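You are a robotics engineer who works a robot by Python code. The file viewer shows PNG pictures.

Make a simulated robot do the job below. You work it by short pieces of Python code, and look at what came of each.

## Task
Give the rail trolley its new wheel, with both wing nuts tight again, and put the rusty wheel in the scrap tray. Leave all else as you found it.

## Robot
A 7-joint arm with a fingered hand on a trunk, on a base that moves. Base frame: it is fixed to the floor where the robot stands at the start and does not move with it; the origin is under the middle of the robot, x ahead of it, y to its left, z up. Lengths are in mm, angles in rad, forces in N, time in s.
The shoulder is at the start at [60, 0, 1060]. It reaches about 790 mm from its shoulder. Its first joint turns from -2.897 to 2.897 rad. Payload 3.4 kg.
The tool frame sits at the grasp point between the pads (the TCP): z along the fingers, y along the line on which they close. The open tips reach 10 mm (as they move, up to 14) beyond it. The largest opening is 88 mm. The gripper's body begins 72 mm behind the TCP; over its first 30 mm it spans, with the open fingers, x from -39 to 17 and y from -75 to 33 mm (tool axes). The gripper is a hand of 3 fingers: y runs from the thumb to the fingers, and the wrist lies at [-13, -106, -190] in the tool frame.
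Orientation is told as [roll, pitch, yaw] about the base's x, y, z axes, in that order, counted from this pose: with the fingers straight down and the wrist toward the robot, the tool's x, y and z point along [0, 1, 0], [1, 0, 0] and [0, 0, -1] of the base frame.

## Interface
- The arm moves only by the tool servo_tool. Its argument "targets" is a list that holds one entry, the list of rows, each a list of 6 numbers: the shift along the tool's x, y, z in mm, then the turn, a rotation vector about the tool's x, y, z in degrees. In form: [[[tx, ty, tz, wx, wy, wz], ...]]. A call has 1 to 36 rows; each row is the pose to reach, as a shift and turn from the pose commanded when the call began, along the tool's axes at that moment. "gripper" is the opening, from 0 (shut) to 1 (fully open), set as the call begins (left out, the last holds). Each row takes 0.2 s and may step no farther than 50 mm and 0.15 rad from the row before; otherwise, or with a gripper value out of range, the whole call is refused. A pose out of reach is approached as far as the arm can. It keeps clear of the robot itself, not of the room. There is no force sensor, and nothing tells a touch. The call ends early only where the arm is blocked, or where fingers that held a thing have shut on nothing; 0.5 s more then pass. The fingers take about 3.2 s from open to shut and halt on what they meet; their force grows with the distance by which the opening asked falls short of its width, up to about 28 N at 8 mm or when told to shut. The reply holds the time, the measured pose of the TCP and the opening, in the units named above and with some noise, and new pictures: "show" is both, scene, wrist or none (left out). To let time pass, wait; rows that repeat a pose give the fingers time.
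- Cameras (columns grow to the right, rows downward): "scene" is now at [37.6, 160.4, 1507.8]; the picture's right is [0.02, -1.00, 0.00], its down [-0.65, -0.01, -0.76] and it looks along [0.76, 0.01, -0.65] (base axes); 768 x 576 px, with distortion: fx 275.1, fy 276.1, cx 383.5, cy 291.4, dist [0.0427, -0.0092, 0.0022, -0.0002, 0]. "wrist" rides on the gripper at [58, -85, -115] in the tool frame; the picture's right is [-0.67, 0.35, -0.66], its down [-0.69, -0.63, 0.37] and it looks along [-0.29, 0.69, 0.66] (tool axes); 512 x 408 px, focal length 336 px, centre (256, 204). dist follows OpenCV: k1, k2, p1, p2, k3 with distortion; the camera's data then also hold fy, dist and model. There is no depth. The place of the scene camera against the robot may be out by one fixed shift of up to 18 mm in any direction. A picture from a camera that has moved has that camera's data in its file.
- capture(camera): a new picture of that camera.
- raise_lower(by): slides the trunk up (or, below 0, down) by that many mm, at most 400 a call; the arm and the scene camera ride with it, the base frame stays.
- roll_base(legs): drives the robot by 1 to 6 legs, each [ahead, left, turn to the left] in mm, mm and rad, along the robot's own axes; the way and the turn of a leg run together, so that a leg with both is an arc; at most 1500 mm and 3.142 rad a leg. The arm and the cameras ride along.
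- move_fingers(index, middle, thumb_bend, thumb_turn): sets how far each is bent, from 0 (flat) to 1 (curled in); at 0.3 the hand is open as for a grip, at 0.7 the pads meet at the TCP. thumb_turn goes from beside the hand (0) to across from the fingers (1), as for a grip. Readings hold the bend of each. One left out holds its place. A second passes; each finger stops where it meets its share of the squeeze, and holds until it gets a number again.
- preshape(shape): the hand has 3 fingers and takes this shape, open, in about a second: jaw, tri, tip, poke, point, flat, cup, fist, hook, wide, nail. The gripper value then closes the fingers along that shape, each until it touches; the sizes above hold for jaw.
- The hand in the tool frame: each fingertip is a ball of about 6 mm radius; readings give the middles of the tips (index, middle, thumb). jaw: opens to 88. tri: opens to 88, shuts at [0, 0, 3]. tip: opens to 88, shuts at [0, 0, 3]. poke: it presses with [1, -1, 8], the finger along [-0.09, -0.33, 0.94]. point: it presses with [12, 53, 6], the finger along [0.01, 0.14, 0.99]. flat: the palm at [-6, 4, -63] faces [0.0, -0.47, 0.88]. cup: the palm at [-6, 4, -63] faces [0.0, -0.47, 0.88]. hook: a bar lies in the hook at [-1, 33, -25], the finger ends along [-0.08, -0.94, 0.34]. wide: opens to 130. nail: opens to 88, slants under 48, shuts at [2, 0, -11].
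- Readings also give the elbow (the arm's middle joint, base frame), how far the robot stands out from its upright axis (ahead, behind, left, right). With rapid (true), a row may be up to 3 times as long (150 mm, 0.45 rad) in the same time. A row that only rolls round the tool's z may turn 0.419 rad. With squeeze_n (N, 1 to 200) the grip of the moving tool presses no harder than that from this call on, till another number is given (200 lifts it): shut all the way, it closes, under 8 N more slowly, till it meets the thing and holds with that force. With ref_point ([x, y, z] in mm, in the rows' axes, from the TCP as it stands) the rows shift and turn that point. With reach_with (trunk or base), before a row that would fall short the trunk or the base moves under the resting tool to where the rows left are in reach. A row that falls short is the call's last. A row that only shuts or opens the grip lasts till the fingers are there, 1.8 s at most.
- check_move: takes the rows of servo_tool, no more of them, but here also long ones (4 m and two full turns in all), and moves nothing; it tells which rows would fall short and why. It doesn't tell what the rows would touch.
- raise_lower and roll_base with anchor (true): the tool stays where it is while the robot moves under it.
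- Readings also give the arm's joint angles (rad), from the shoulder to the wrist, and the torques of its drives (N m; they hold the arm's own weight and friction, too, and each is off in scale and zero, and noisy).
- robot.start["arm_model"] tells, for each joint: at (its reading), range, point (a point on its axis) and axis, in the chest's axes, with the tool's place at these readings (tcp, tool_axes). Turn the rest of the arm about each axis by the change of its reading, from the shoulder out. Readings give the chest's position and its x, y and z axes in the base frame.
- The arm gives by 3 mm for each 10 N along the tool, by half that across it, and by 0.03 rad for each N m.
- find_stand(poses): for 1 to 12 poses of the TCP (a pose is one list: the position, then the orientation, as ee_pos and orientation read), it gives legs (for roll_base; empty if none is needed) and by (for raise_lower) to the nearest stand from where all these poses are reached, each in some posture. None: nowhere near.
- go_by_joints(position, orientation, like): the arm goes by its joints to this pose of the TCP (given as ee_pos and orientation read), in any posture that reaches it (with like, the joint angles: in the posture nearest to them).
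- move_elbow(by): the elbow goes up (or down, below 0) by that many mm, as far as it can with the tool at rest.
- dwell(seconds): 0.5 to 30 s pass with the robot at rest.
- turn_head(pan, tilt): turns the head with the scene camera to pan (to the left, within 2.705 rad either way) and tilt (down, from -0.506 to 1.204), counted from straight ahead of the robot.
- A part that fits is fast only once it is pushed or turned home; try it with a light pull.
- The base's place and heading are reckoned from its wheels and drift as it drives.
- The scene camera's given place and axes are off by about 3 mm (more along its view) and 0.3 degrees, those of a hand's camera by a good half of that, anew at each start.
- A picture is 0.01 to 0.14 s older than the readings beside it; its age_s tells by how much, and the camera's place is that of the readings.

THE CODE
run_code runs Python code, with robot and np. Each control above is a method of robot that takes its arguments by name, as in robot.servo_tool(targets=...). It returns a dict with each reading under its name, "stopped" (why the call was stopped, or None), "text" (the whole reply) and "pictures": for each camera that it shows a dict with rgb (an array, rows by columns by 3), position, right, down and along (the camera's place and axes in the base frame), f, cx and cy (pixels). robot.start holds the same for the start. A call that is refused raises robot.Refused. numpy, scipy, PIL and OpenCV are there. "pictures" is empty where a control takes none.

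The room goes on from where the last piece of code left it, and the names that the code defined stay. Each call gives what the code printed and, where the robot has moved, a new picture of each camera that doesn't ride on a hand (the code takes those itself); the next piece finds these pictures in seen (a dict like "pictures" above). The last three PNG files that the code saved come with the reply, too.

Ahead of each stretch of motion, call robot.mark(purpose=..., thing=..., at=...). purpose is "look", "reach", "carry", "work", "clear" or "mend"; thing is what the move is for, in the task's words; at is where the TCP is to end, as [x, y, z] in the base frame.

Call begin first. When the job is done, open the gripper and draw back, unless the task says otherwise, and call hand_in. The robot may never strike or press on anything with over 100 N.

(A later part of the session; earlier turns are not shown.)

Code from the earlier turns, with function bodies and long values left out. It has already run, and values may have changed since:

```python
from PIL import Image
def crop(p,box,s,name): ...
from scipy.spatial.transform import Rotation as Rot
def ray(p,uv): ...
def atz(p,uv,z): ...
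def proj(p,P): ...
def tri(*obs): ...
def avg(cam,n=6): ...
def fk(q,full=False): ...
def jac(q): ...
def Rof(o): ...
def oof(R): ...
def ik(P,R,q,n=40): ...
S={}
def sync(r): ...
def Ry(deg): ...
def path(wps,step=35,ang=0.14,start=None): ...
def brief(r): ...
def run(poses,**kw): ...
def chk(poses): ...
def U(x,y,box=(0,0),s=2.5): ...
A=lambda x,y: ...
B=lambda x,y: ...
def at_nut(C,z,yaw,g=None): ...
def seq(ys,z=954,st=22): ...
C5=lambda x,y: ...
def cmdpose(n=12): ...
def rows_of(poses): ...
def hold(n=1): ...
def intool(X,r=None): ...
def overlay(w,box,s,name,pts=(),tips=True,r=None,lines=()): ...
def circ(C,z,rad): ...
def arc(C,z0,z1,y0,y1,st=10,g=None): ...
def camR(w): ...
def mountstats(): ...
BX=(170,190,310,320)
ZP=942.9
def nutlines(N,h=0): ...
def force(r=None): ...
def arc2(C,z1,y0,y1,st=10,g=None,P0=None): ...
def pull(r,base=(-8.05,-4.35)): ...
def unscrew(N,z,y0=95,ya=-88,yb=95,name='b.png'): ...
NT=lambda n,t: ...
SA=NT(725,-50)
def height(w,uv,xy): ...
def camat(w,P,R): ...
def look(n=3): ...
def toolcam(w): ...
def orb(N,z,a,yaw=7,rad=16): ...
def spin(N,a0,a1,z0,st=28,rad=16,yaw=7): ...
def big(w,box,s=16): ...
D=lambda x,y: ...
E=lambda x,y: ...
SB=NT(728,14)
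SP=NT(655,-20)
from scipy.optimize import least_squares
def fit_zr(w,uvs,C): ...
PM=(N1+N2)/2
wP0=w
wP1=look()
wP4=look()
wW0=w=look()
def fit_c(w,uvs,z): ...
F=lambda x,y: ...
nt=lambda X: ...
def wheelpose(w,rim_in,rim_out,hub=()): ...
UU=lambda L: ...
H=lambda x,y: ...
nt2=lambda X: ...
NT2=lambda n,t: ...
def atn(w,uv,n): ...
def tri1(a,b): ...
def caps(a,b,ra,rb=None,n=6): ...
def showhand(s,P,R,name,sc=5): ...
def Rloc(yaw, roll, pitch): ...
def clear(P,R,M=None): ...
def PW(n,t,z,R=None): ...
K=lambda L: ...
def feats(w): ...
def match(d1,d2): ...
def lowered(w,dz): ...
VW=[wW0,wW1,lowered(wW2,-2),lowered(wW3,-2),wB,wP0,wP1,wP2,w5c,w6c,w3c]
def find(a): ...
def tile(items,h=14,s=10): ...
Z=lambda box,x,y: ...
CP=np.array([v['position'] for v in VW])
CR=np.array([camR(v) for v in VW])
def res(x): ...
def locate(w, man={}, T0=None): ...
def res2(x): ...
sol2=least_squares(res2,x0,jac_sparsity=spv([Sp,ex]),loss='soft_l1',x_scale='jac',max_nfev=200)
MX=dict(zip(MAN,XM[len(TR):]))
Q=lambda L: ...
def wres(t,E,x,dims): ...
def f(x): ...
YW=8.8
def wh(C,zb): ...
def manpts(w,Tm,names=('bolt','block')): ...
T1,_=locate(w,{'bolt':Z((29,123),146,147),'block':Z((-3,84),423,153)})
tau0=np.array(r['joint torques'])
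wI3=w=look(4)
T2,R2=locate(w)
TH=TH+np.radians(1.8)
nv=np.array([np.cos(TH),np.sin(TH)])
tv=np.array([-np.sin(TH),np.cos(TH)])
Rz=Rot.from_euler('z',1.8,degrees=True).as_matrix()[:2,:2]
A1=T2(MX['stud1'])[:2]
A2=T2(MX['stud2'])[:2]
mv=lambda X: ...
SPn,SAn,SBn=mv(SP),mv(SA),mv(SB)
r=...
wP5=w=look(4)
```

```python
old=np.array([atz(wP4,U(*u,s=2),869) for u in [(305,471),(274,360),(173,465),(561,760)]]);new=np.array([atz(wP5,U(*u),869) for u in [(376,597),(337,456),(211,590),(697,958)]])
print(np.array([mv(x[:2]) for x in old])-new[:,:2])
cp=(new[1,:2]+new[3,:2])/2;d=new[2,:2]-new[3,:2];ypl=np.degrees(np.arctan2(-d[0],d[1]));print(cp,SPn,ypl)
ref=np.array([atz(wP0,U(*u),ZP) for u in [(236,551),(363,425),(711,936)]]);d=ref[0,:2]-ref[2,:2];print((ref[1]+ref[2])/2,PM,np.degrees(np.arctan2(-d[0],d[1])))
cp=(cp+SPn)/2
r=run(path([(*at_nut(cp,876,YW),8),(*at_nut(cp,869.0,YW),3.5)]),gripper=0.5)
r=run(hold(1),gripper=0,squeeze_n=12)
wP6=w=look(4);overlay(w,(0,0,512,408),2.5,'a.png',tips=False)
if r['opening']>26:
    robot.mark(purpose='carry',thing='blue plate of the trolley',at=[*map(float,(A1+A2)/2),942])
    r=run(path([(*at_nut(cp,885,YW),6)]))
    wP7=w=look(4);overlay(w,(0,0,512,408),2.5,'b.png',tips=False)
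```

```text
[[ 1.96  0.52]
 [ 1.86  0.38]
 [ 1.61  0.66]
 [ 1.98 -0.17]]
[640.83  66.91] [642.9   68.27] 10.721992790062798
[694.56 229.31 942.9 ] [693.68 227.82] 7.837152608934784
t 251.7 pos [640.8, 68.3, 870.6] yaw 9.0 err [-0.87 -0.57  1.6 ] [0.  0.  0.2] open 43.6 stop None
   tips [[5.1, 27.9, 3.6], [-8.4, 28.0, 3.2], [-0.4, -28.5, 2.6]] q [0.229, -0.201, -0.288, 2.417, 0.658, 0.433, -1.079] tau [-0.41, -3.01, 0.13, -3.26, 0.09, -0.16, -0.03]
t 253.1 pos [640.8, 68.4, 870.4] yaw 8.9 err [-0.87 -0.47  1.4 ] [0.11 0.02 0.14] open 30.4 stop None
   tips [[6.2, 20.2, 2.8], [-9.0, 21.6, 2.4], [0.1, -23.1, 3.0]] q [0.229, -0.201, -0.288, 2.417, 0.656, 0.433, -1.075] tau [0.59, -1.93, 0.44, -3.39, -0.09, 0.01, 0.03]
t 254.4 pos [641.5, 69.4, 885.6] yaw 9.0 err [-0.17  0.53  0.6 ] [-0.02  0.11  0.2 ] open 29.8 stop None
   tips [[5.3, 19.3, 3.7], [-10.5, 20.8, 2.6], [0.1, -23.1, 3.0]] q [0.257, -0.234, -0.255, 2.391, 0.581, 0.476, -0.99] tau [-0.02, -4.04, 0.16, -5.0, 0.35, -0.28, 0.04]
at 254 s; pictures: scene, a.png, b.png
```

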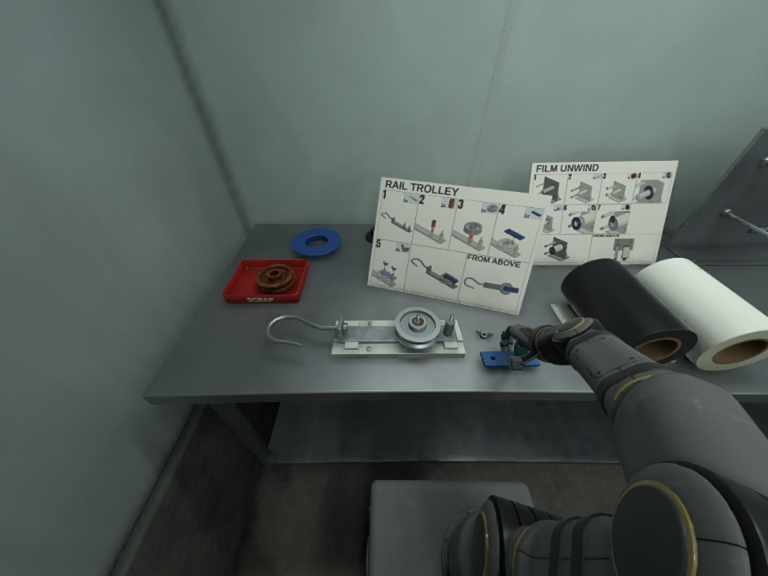

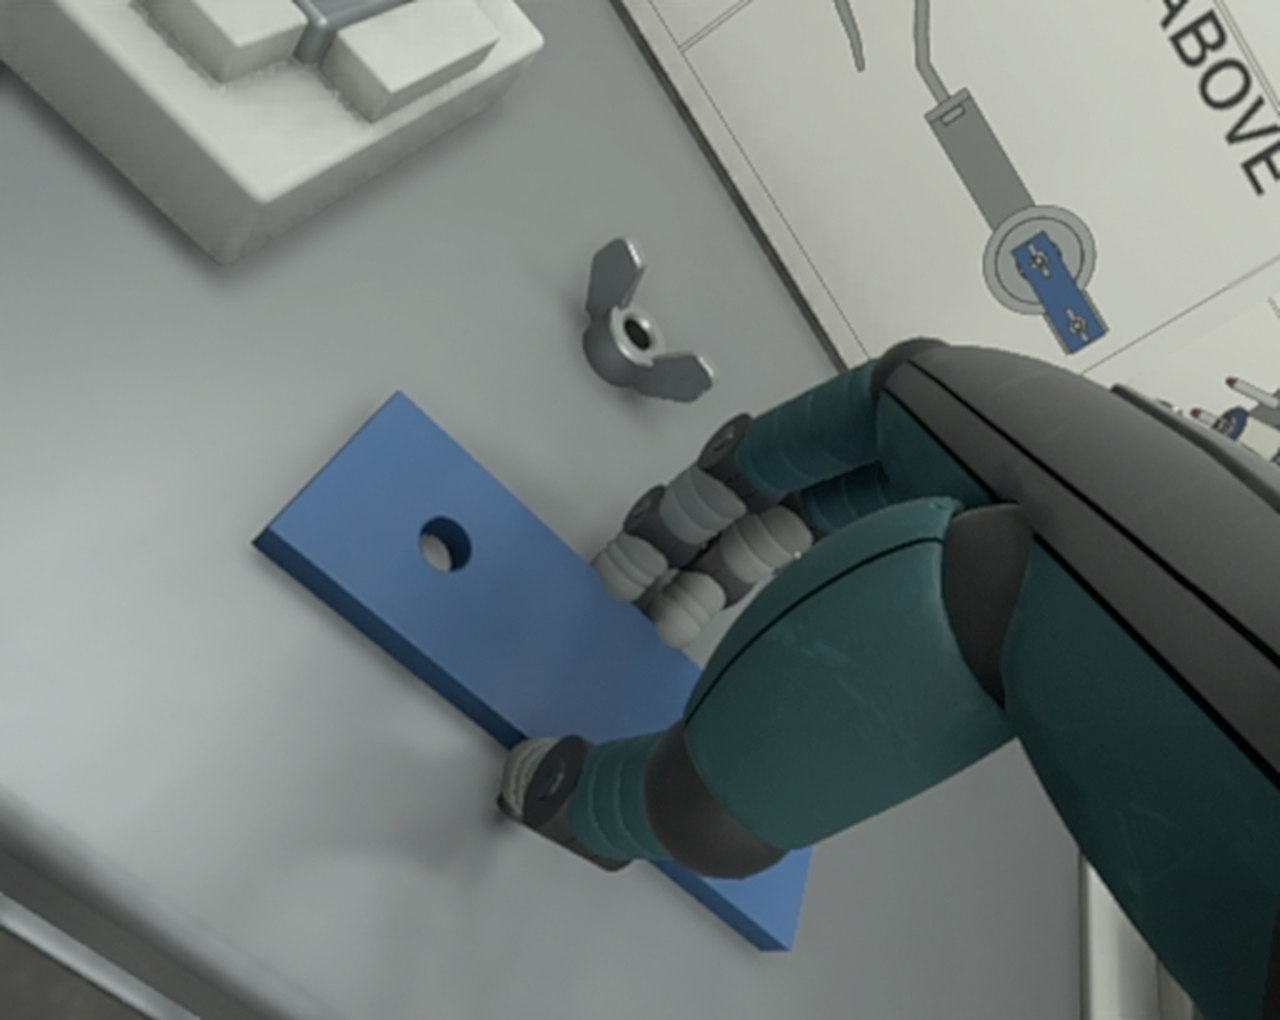

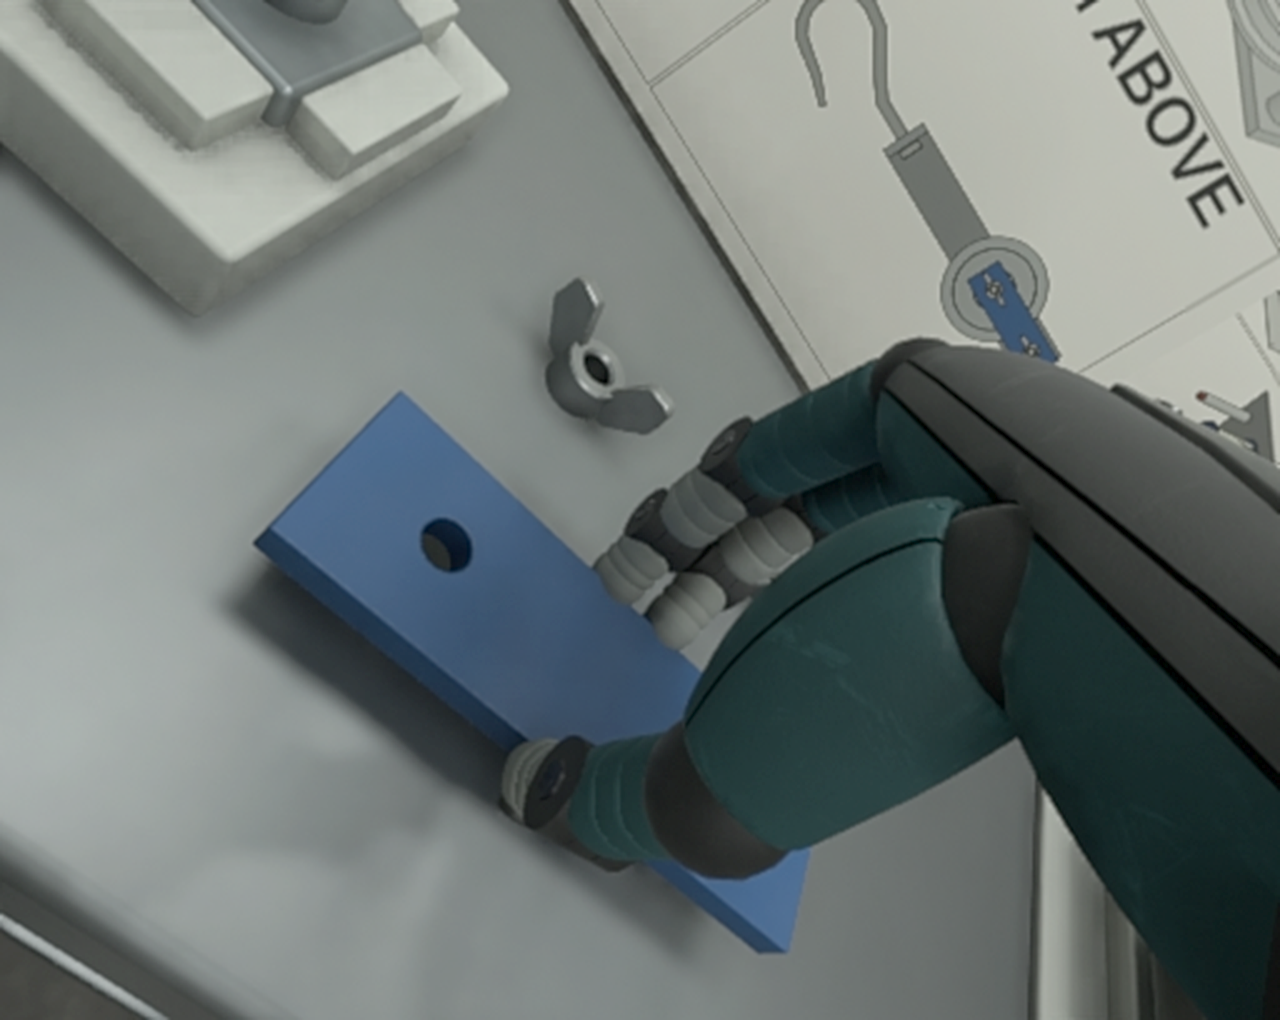

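```python
AMid=(A1+A2)/2
ypl=YW-2.2
r=run(path([(*at_nut(cp+5*tv+5*nv,940,YW),22),(*at_nut(cp+25*tv+20*nv,978,YW),22),(*at_nut(AMid-15*tv,984,ypl),25),(*at_nut(AMid+1.0*nv,972,ypl),8)]))
wP8=w=look(6);T3,R3=locate(w);print(T3(MX['stud1']),T3(MX['stud2']))
Image.fromarray(np.vstack([tile([(wP1,u) for u in [(413,375),(275,508),(789,948),(452,528),(815,850)]]),tile([(w,u) for u in [(401,391),(271,529),(786,950),(447,545),(810,853)]])])).save('a.png')
overlay(w,(0,0,512,408),2.5,'b.png',tips=False)
```

```text
t 257.9 pos [680.3, 240.3, 971.2] yaw 6.8 err [ 0.53 -0.37 -0.8 ] [0.13 0.36 0.16] open 29.8 stop None
   tips [[5.3, 19.3, 3.7], [-10.5, 20.8, 2.6], [0.1, -23.1, 3.0]] q [0.389, -0.255, 0.463, 2.096, 0.072, 0.637, 0.079] tau [-0.35, -4.06, -0.58, -5.61, 0.1, -0.66, 0.08]
inliers 257 res 0.11189813833951945 shift [-17.52  12.01   0.77] rot [-0.15 -0.41  1.73] man []
[671.97 277.14 958.34] [683.6  202.1  958.73]
(151, 136) (96, 189) (301, 365) (166, 197) (312, 326) 
(146, 142) (94, 197) (300, 366) (164, 204) (310, 327)
at 258 s; pictures: scene, a.png, b.png
```

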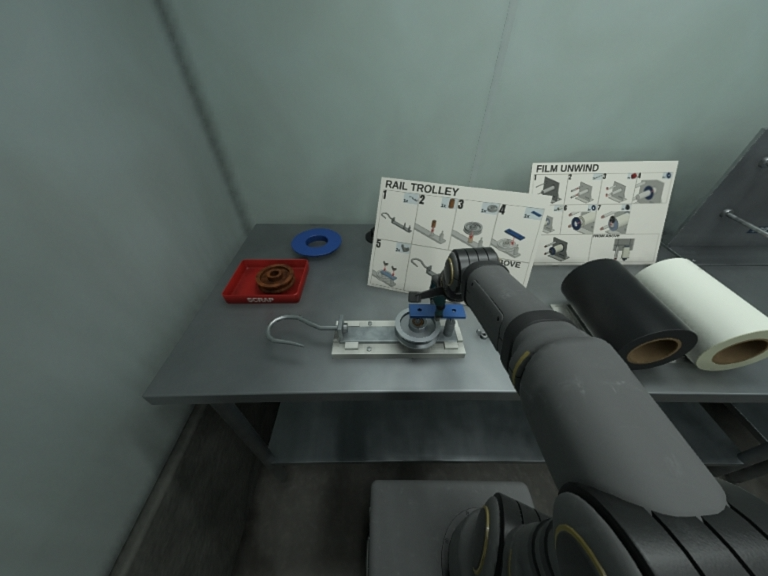

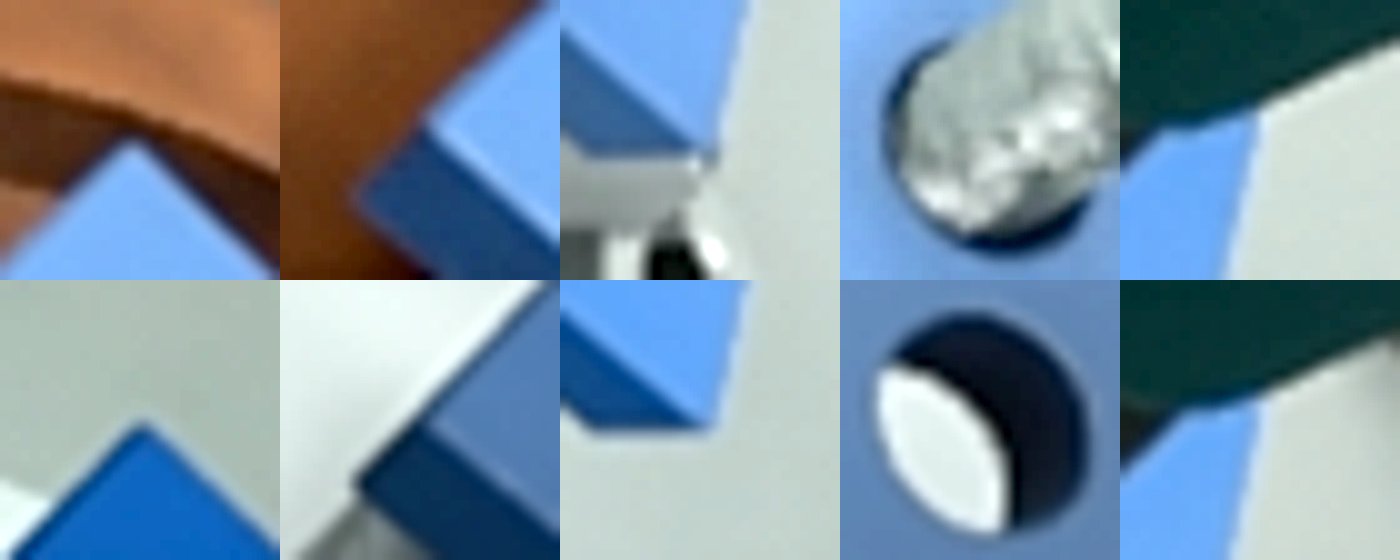

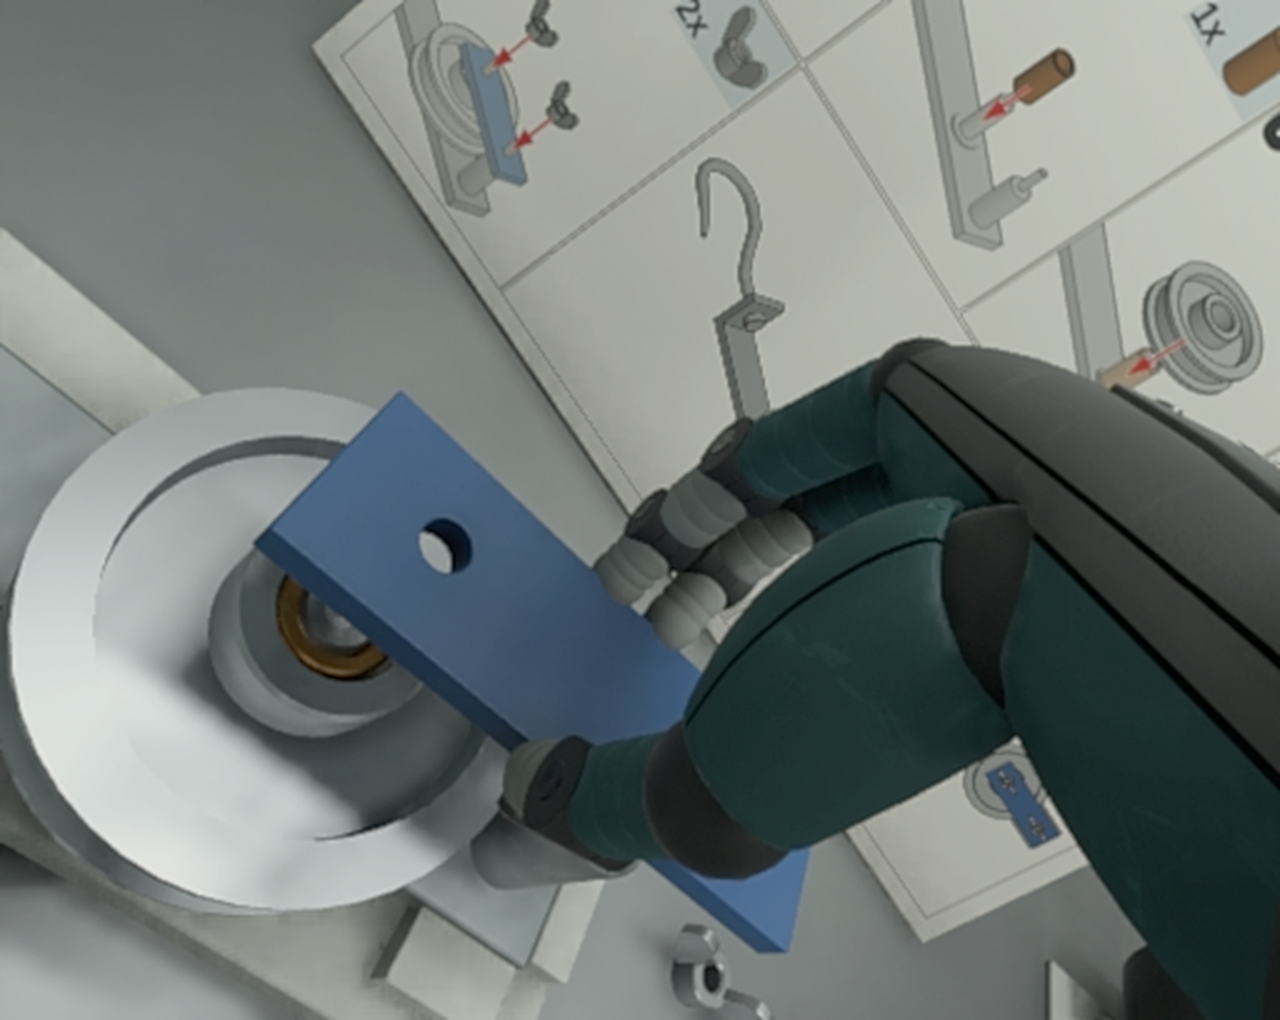

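```python
def bacam(i):
    c=sol2.x[6*i:6*i+6];q=dict(VW[i]);q['position']=CP[i]+c[:3];q['right'],q['down'],q['along']=(Rot.from_rotvec(c[3:]/200).as_matrix()@CR[i]).T;return q
c6=bacam(6)
uo=[Z((151,136),135,136),Z((96,189),424,124),Z((301,365),715,161),Z((166,197),990,148)]
un=[Z((146,142),143,420),Z((94,197),423,421),Z((300,366),713,433),Z((164,204),981,424)]
Mp=np.array([atz(c6,u,ZP) for u in uo]);print(Mp,np.linalg.norm(Mp[0]-Mp[1]),np.linalg.norm(Mp[1]-Mp[2]),MX['stud1'])
Tg=np.array([T3(x) for x in Mp]);cen=T3((MX['stud1']+MX['stud2'])/2-[0,0,14.7])
for sg in (0.3,1,3):
    def f(x):
        Y=(Tg-cen)@Rot.from_rotvec(np.radians(x[3:])).as_matrix().T+cen+x[:3]
        return np.r_[((proj(w,Y)-un)/.3).ravel(),x[3]/sg,x[4]/sg]
    s=least_squares(f,np.array([0,0,28,0,0,0.]));print(sg,s.x,np.round(s.fun,1))
def f(x):
    Y=(Tg-cen)@Rot.from_rotvec(np.radians(x[3:])).as_matrix().T+cen+x[:3]
    return np.r_[((proj(w,Y)-un)/.3).ravel(),x[3]/.7,x[4]/.7]
s=least_squares(f,np.array([0,0,28,0,0,0.]));print(s.x,np.sqrt(np.diag(np.linalg.inv(s.jac.T@s.jac))))
# direct check of the axle from the bush ring
print(fit_c(w,UU([(277,615),(284,580),(290,652),(330,677),(370,672),(388,658)]),932+0.7),fit_c(bacam(7),UU([(286,605),(297,573),(298,643),(340,668),(378,660),(392,648)]),932),T3(np.r_[MX['stud1'][:2],932]))
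```

```text
[[703.32 289.51 942.9 ]
 [667.42 285.13 942.9 ]
 [681.48 165.91 942.9 ]
 [687.79 265.02 942.9 ]] 36.166872040851175 120.0460883411369 [689.49 265.12 957.57]
0.3 [ 2.55 -1.06 27.33  0.03  0.17 -0.61] [ 1.   0.7 -1.6 -0.2 -0.1 -0.4  1.  -0.   0.1  0.6]
1 [ 2.4  -1.04 27.43  0.24  0.75 -0.48] [ 0.3  0.6 -1.1 -0.4 -0.1 -0.3  1.1  0.2  0.2  0.8]
3 [ 2.31 -1.03 27.49  0.36  1.07 -0.41] [-0.   0.5 -0.9 -0.5 -0.1 -0.2  1.2  0.3  0.1  0.4]
[ 2.45 -1.05 27.39  0.17  0.56 -0.53] [0.2  0.07 0.25 0.27 0.47 0.18]
(array([671.84, 276.49,  12.61]), array([-0.2,  0.1,  0.1,  0.1, -0. , -0. ])) (array([688.75, 264.44,  12.07]), array([-0. ,  0. ,  0.1, -0. , -0.1,  0.1])) [672.16 277.07 932.77]
at 258 s; pictures: none, as the robot has not moved
```

```python
tau0=np.array(r['joint torques'])
Rp=Rot.from_euler('z',0.5,degrees=True).as_matrix()@S['R'];Pp=S['P']+[-2.2,1.1,0]
r=run(path([(Pp-[0,0,1.5],Rp,1.5),(Pp-[0,0,8.5],Rp,1.5)]))
dt=np.array(r['joint torques'])-tau0;print(dt)
w=look(4);overlay(w,(80,130,340,400),4,'a.png',tips=False)
```

```text
t 259.6 pos [677.1, 241.6, 962.0] yaw 7.3 err [-0.47 -0.17 -1.5 ] [0.13 0.31 0.18] open 29.8 stop None
   tips [[5.3, 19.3, 3.7], [-10.5, 20.8, 2.6], [0.1, -23.1, 3.0]] q [0.382, -0.257, 0.461, 2.126, 0.079, 0.609, 0.072] tau [-0.29, -4.3, -1.02, -5.75, 0.08, -0.75, 0.01]
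[ 0.06 -0.24 -0.44 -0.14 -0.02 -0.09 -0.07]
at 260 s; pictures: scene, a.png
```

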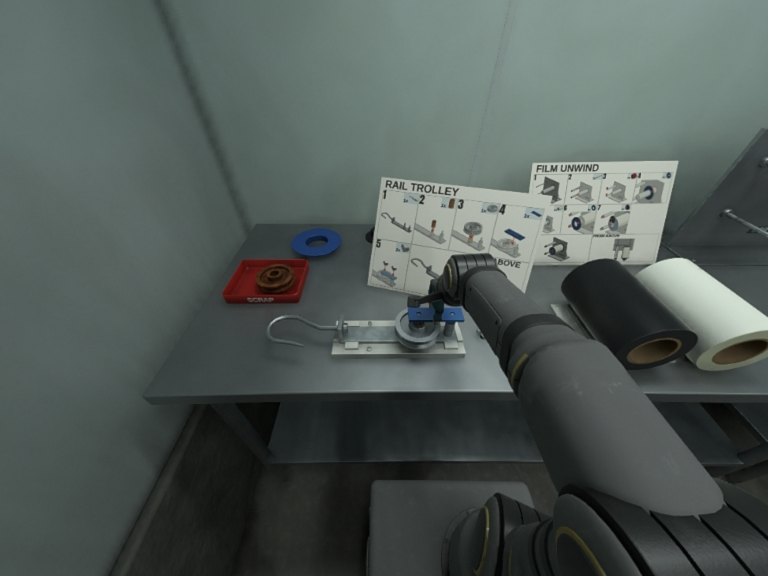

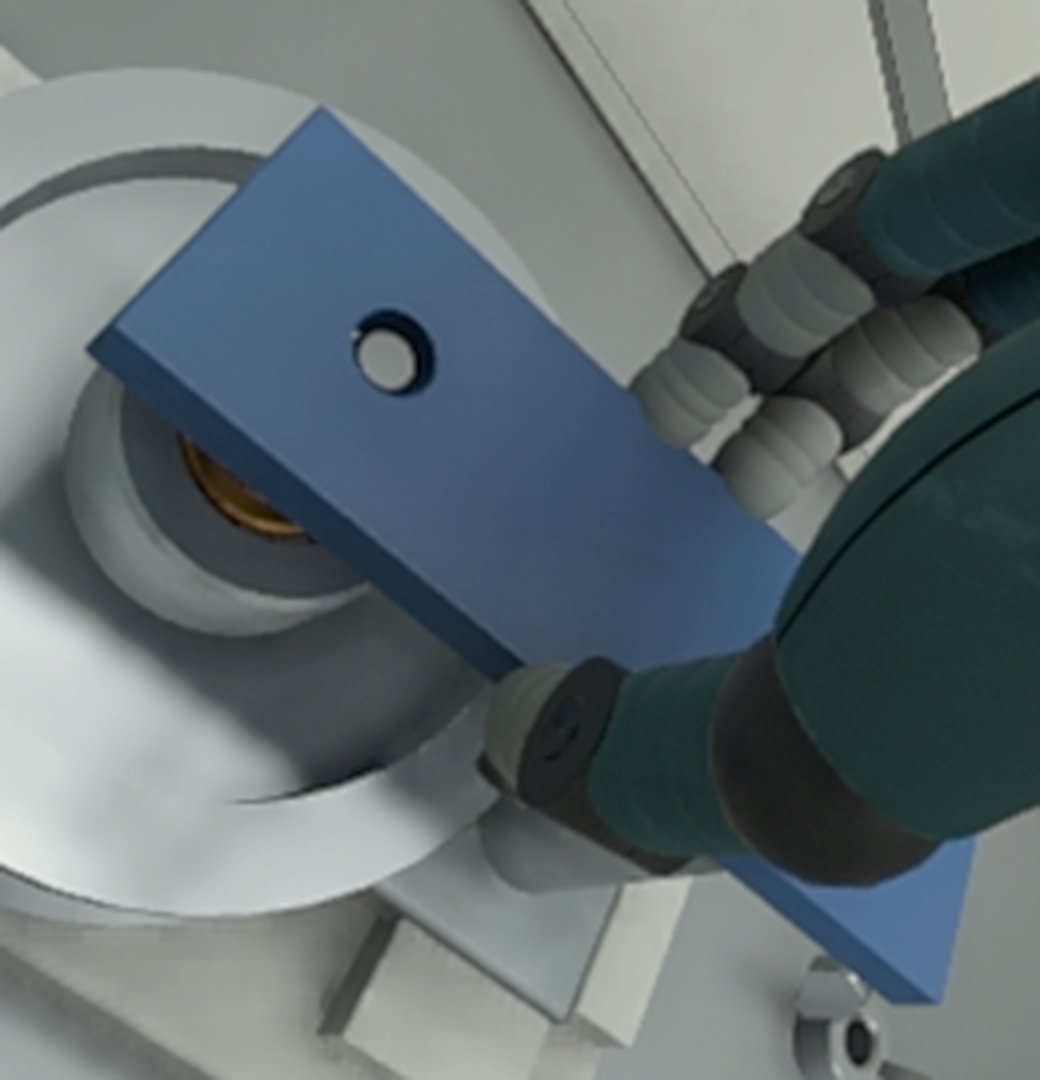

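```python
r=run(path([(Pp-[0,0,24],Rp,3),(Pp-[0,0,29],Rp,1.7)]))
dt=np.array(r['joint torques'])-tau0;print(dt)
wP9=w=look(4);overlay(w,(0,0,512,408),2.5,'a.png',tips=False)
```

```text
t 261.7 pos [677.5, 241.8, 943.9] yaw 7.3 err [-0.07  0.03  0.9 ] [0.13 0.31 0.18] open 29.8 stop None
   tips [[5.3, 19.3, 3.7], [-10.5, 20.8, 2.6], [0.1, -23.1, 3.0]] q [0.384, -0.236, 0.476, 2.173, 0.061, 0.543, 0.091] tau [0.02, -3.43, -0.53, -5.47, -0.01, -0.73, 0.09]
[ 0.37  0.63  0.05  0.14 -0.11 -0.07  0.01]
at 262 s; pictures: scene, a.png
```

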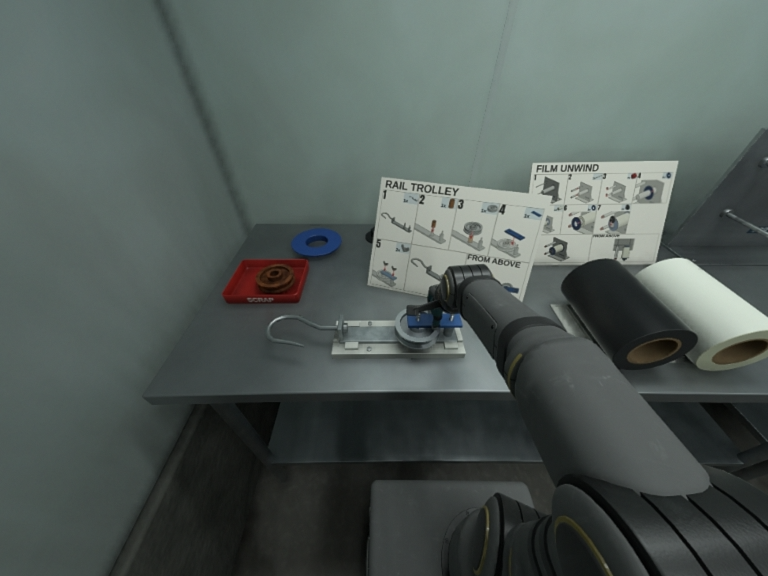

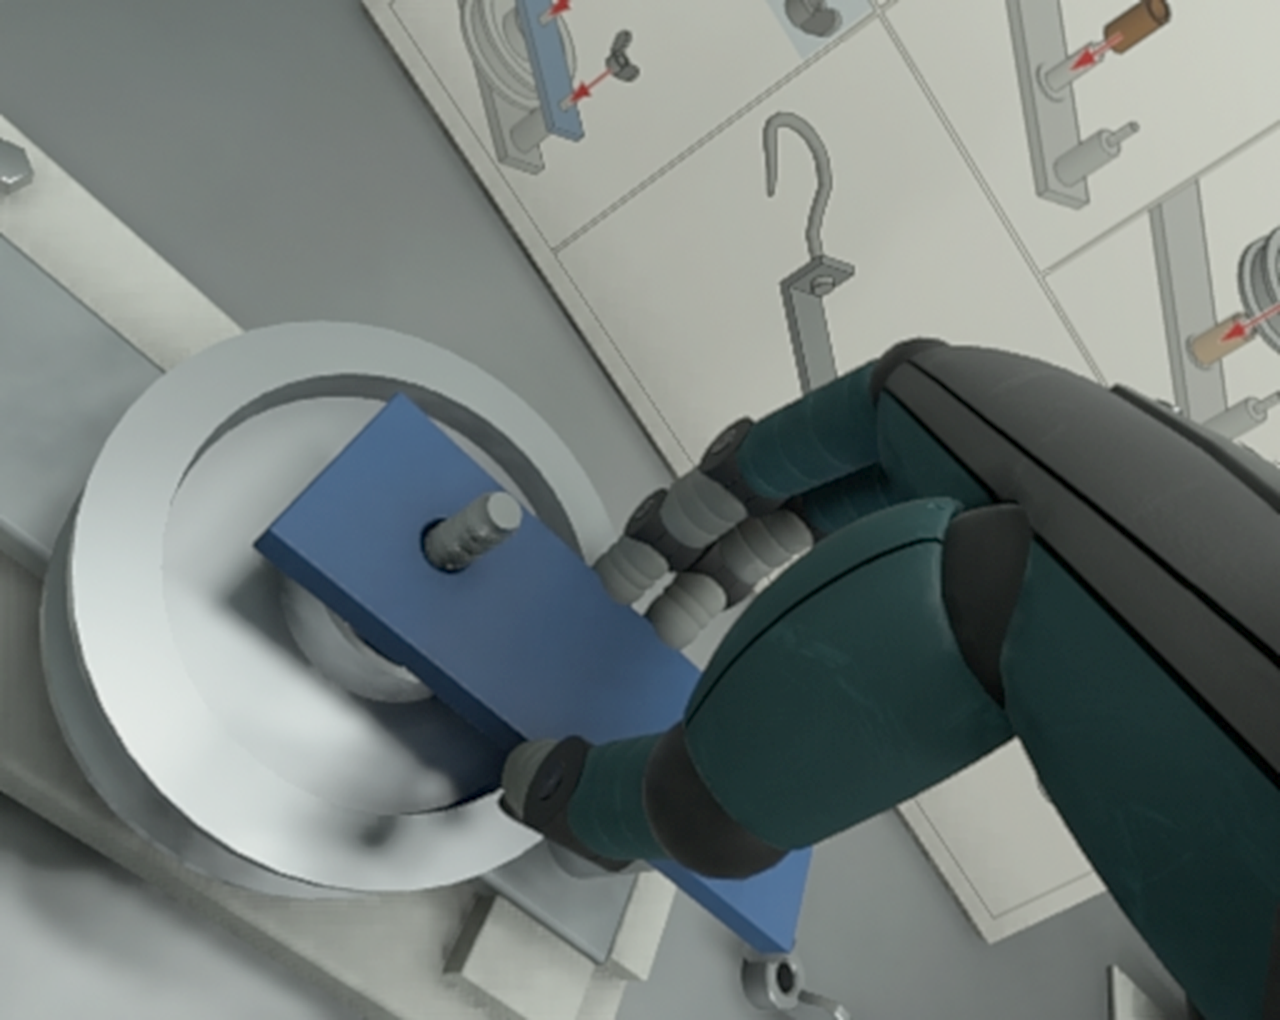

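```python
r=run([(Pp-[0,0,30],Rp),(Pp-[0,0,31],Rp)])
print(np.array(r['joint torques'])-tau0)
robot.mark(purpose='clear',thing='blue plate of the trolley',at=[float(Pp[0]),float(Pp[1]),975])
r=run(hold(1)+path([(Pp+[0,0,4],Rp,11)]),gripper=0.52)
wP10=w=look(4);T4,_=locate(w);print(T4(MX['stud1']))
overlay(w,(0,0,512,408),2.5,'a.png',tips=False,lines=[np.array([T4(x) for x in Mp[:3]])])
robot.mark(purpose='reach',thing='left wing nut',at=[*map(float,SBn),870])
r=run(path([(*at_nut(A2-10*tv,982,7),25),(*at_nut(SBn+22*tv,968,5),28),(*at_nut(SBn+3*tv,930,3),22),(*at_nut(SBn,897,2),17)]),gripper=0.36)
wQ0=w=look(4);overlay(w,(150,200,310,350),7,'b.png',tips=False,lines=[circ(SBn,871,8.5)])
```

```text
t 262.6 pos [677.6, 242.4, 942.6] yaw 7.3 err [0.03 0.63 1.6 ] [0.14 0.25 0.18] open 29.8 stop None
   tips [[5.3, 19.3, 3.7], [-10.5, 20.8, 2.6], [0.1, -23.1, 3.0]] q [0.384, -0.232, 0.476, 2.173, 0.059, 0.538, 0.091] tau [0.42, -2.02, -0.91, -4.1, -0.13, -0.43, -0.02]
[ 0.77  2.04 -0.33  1.51 -0.23  0.23 -0.1 ]
t 265.0 pos [677.8, 241.9, 974.6] yaw 7.3 err [ 0.23  0.13 -1.4 ] [0.14 0.25 0.18] open 44.9 stop None
   tips [[5.6, 28.0, 3.5], [-10.0, 28.9, 3.2], [0.1, -30.4, 3.0]] q [0.372, -0.265, 0.449, 2.094, 0.08, 0.649, 0.07] tau [0.15, -3.1, -0.71, -5.16, -0.01, -0.36, 0.01]
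inliers 263 res 0.10934592614987082 shift [-17.07  11.6    1.05] rot [-0.16 -0.23  1.67] man []
[672.42 276.72 958.62]
t 267.4 pos [708.2, 114.8, 895.7] yaw 2.2 err [-1.75  0.7  -1.3 ] [0.16 0.24 0.23] open 33.7 stop None
   tips [[4.9, 21.7, 3.1], [-8.5, 21.6, 3.2], [-0.3, -22.3, 1.8]] q [0.394, -0.061, 0.122, 2.189, 0.283, 0.394, -0.393] tau [0.12, -4.71, 0.24, -4.32, 0.02, -0.48, 0.05]
at 267 s; pictures: scene, a.png, b.png
```

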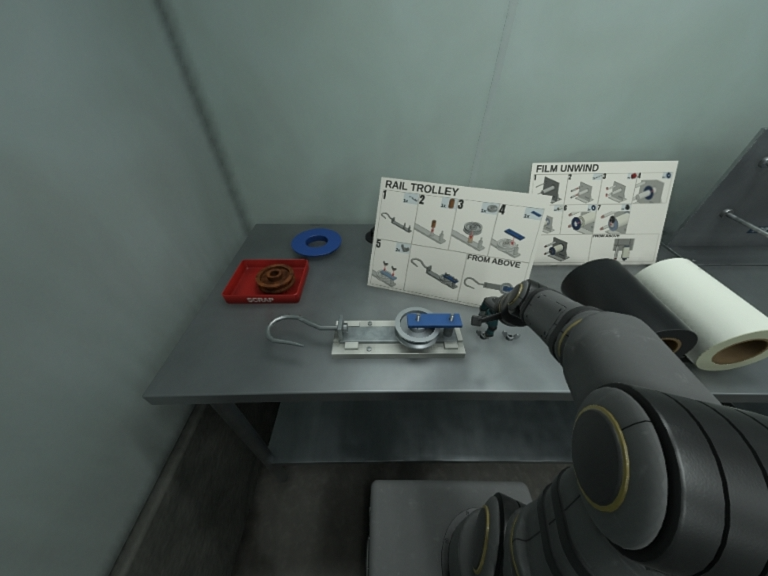

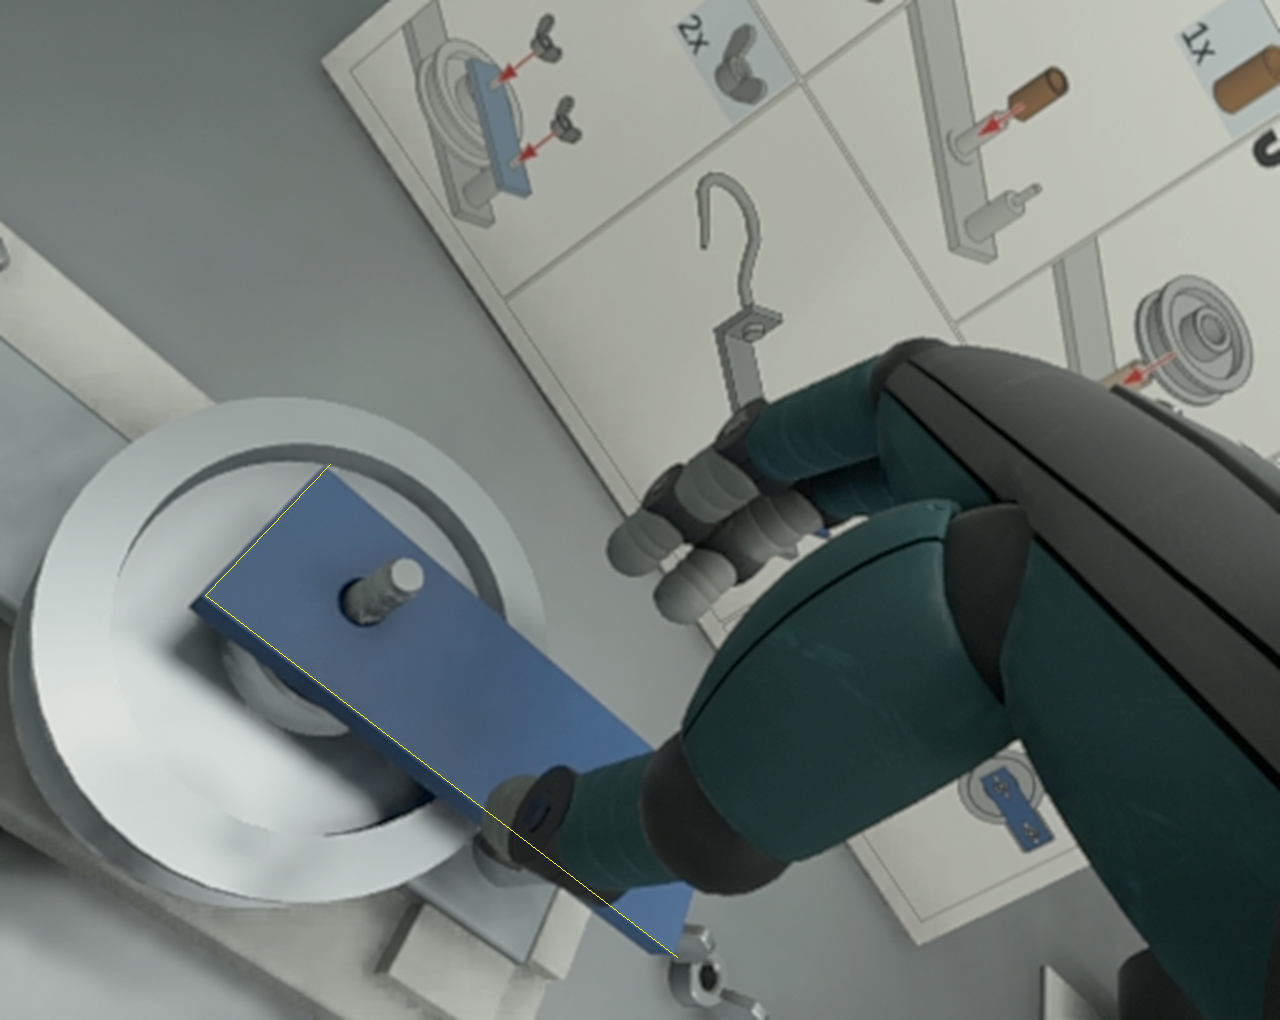

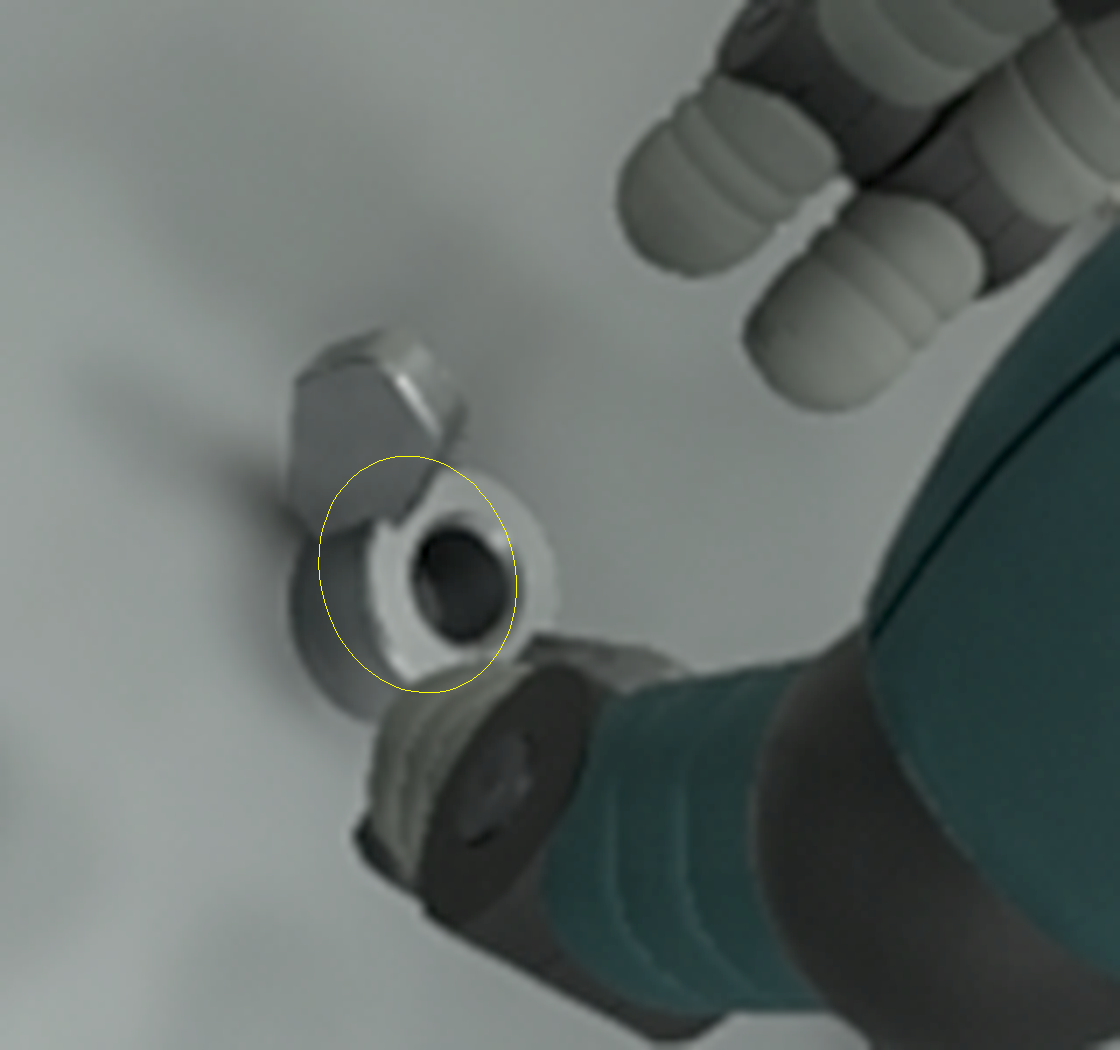

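```python
L7=lambda x,y:U(x,y,(150,200),7)
c=atz(w,L7(463,582),872);X=atz(w,L7(418,378),872+11.5);print(c,SBn,np.degrees(np.arctan2(*(X-c)[1::-1]))-90,np.linalg.norm((X-c)[:2]))
Xa=atz(wP5,U(562,318),883);Xb=atz(wP5,U(634,422),883);print(np.degrees(np.arctan2(*(Xa-Xb)[1::-1]))-90,tri((wP5,U(572,391)),(wP6,U(638,334)),(w,L7(463,582))))
cn=c[:2];yn=np.degrees(np.arctan2(*(Xa-Xb)[1::-1]))-90+5
r=run(path([(*at_nut(cn,880,yn),7),(*at_nut(cn,870.2,yn),4)]),gripper=0.27)
wQ1=w=look(4);overlay(w,BX,8,'a.png',tips=False,lines=[circ(cn,871,8.5)])
```

```text
[711.18 109.93 872.  ] [710.  112.8] -7.354741672528917 15.511267805937553
-4.650193457993794 (array([710.57, 110.74, 871.92]), [0.2, 0.7, 0.9])
t 269.2 pos [710.4, 109.9, 869.7] yaw 0.6 err [-0.77 -1.33 -0.5 ] [-0.06  0.17  0.28] open 24.6 stop None
   tips [[5.0, 18.1, 4.1], [-9.0, 17.3, 2.3], [0.0, -19.2, 2.2]] q [0.394, -0.007, 0.122, 2.224, 0.293, 0.3, -0.391] tau [0.43, -4.7, -0.15, -4.56, 0.11, -0.37, -0.02]
at 269 s; pictures: scene, a.png
```

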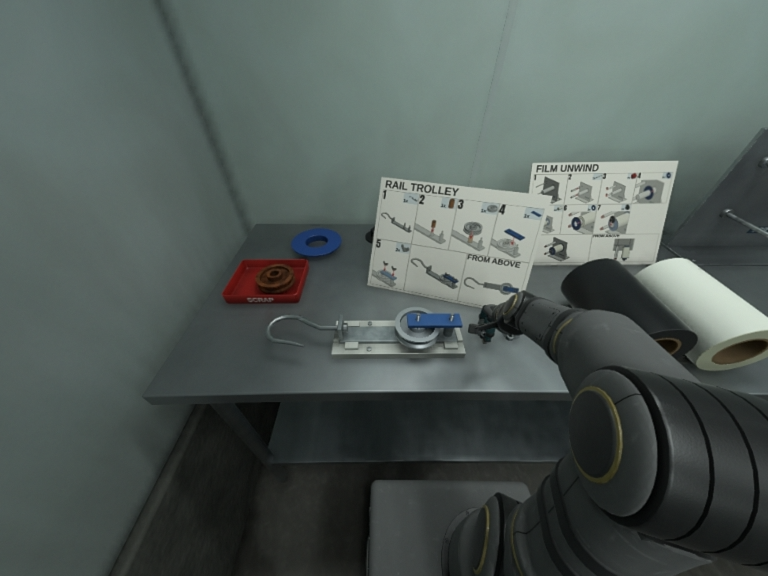

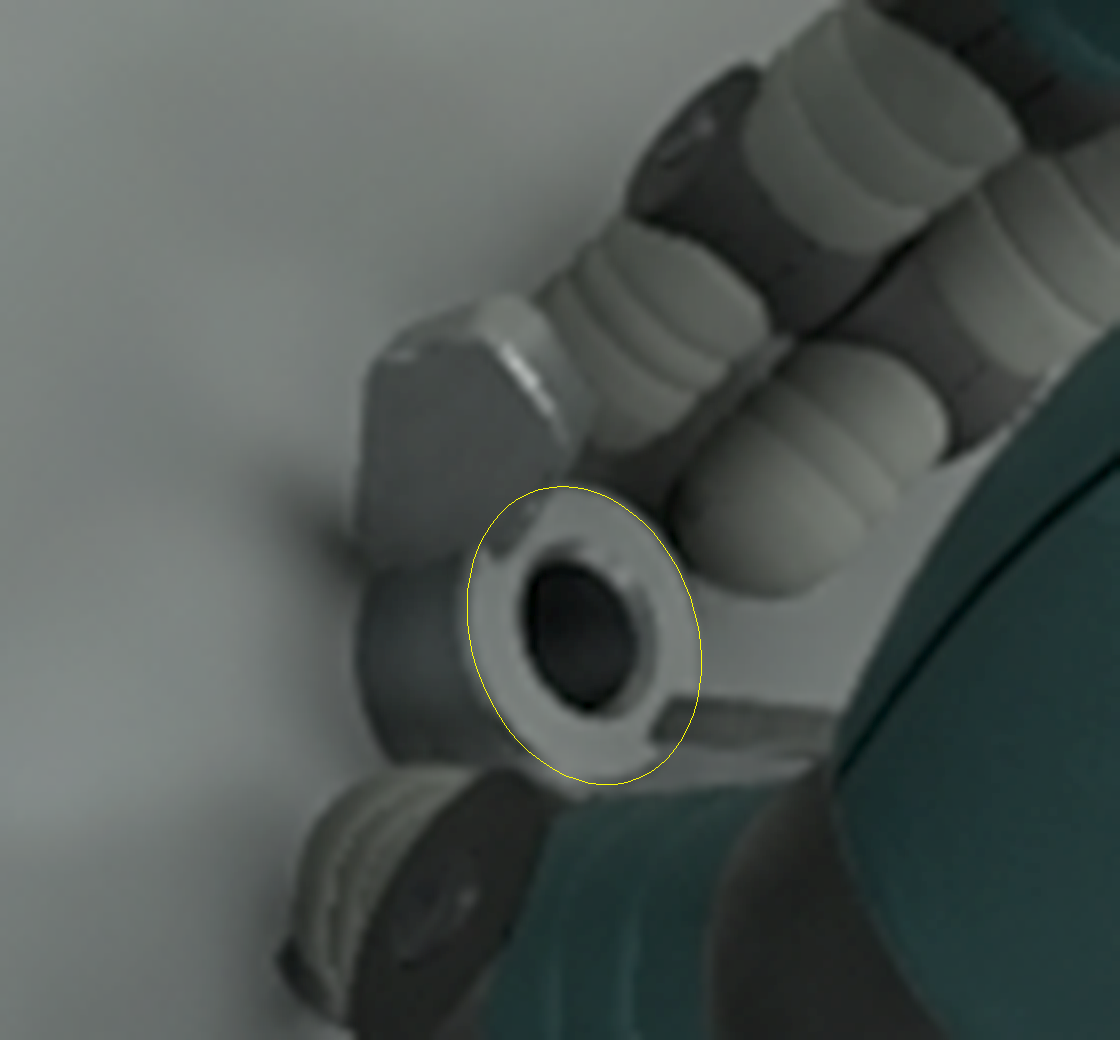

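```python
r=run(hold(1),gripper=0,squeeze_n=9)
wQ2=w=look(4)
A1=np.array([672.4,276.8]);A2=np.array([684.0,201.8])
if r['opening']>4:
    robot.mark(purpose='carry',thing='left wing nut',at=[*map(float,A1),957])
    r=run(path([(*at_nut(cn,890,yn),8),(*at_nut(cn+5*tv,950,18),25),(*at_nut(cn+35*tv,990,38),25),(*at_nut(A1-25*tv,995,85),30),(*at_nut(A1,985,95),10)]))
    wQ3=w=look(6);overlay(w,BX,8,'a.png',tips=False,lines=[circ(A1,957.6,3)])
    overlay(wQ2,BX,8,'b.png',tips=False)
```

```text
t 270.9 pos [710.5, 109.5, 870.1] yaw 0.6 err [-0.67 -1.73 -0.1 ] [-0.06  0.17  0.28] open 5.3 stop None
   tips [[6.1, 9.8, 3.8], [-8.9, 8.3, 5.2], [0.3, -12.3, 3.2]] q [0.394, -0.007, 0.122, 2.224, 0.293, 0.3, -0.393] tau [-0.07, -4.35, 0.2, -3.89, 0.04, -0.28, 0.05]
t 275.2 pos [670.6, 277.7, 985.3] yaw 95.2 err [-0.5   1.01  0.3 ] [-0.03  0.34  0.23] open 5.9 stop None
   tips [[6.1, 9.8, 3.8], [-8.4, 8.5, 3.5], [0.6, -12.0, 3.3]] q [0.183, 0.176, 0.154, 1.618, 0.632, 1.382, -1.681] tau [-0.24, -6.75, 0.63, -4.85, 0.34, 0.15, 0.06]
at 275 s; pictures: scene, a.png, b.png
```

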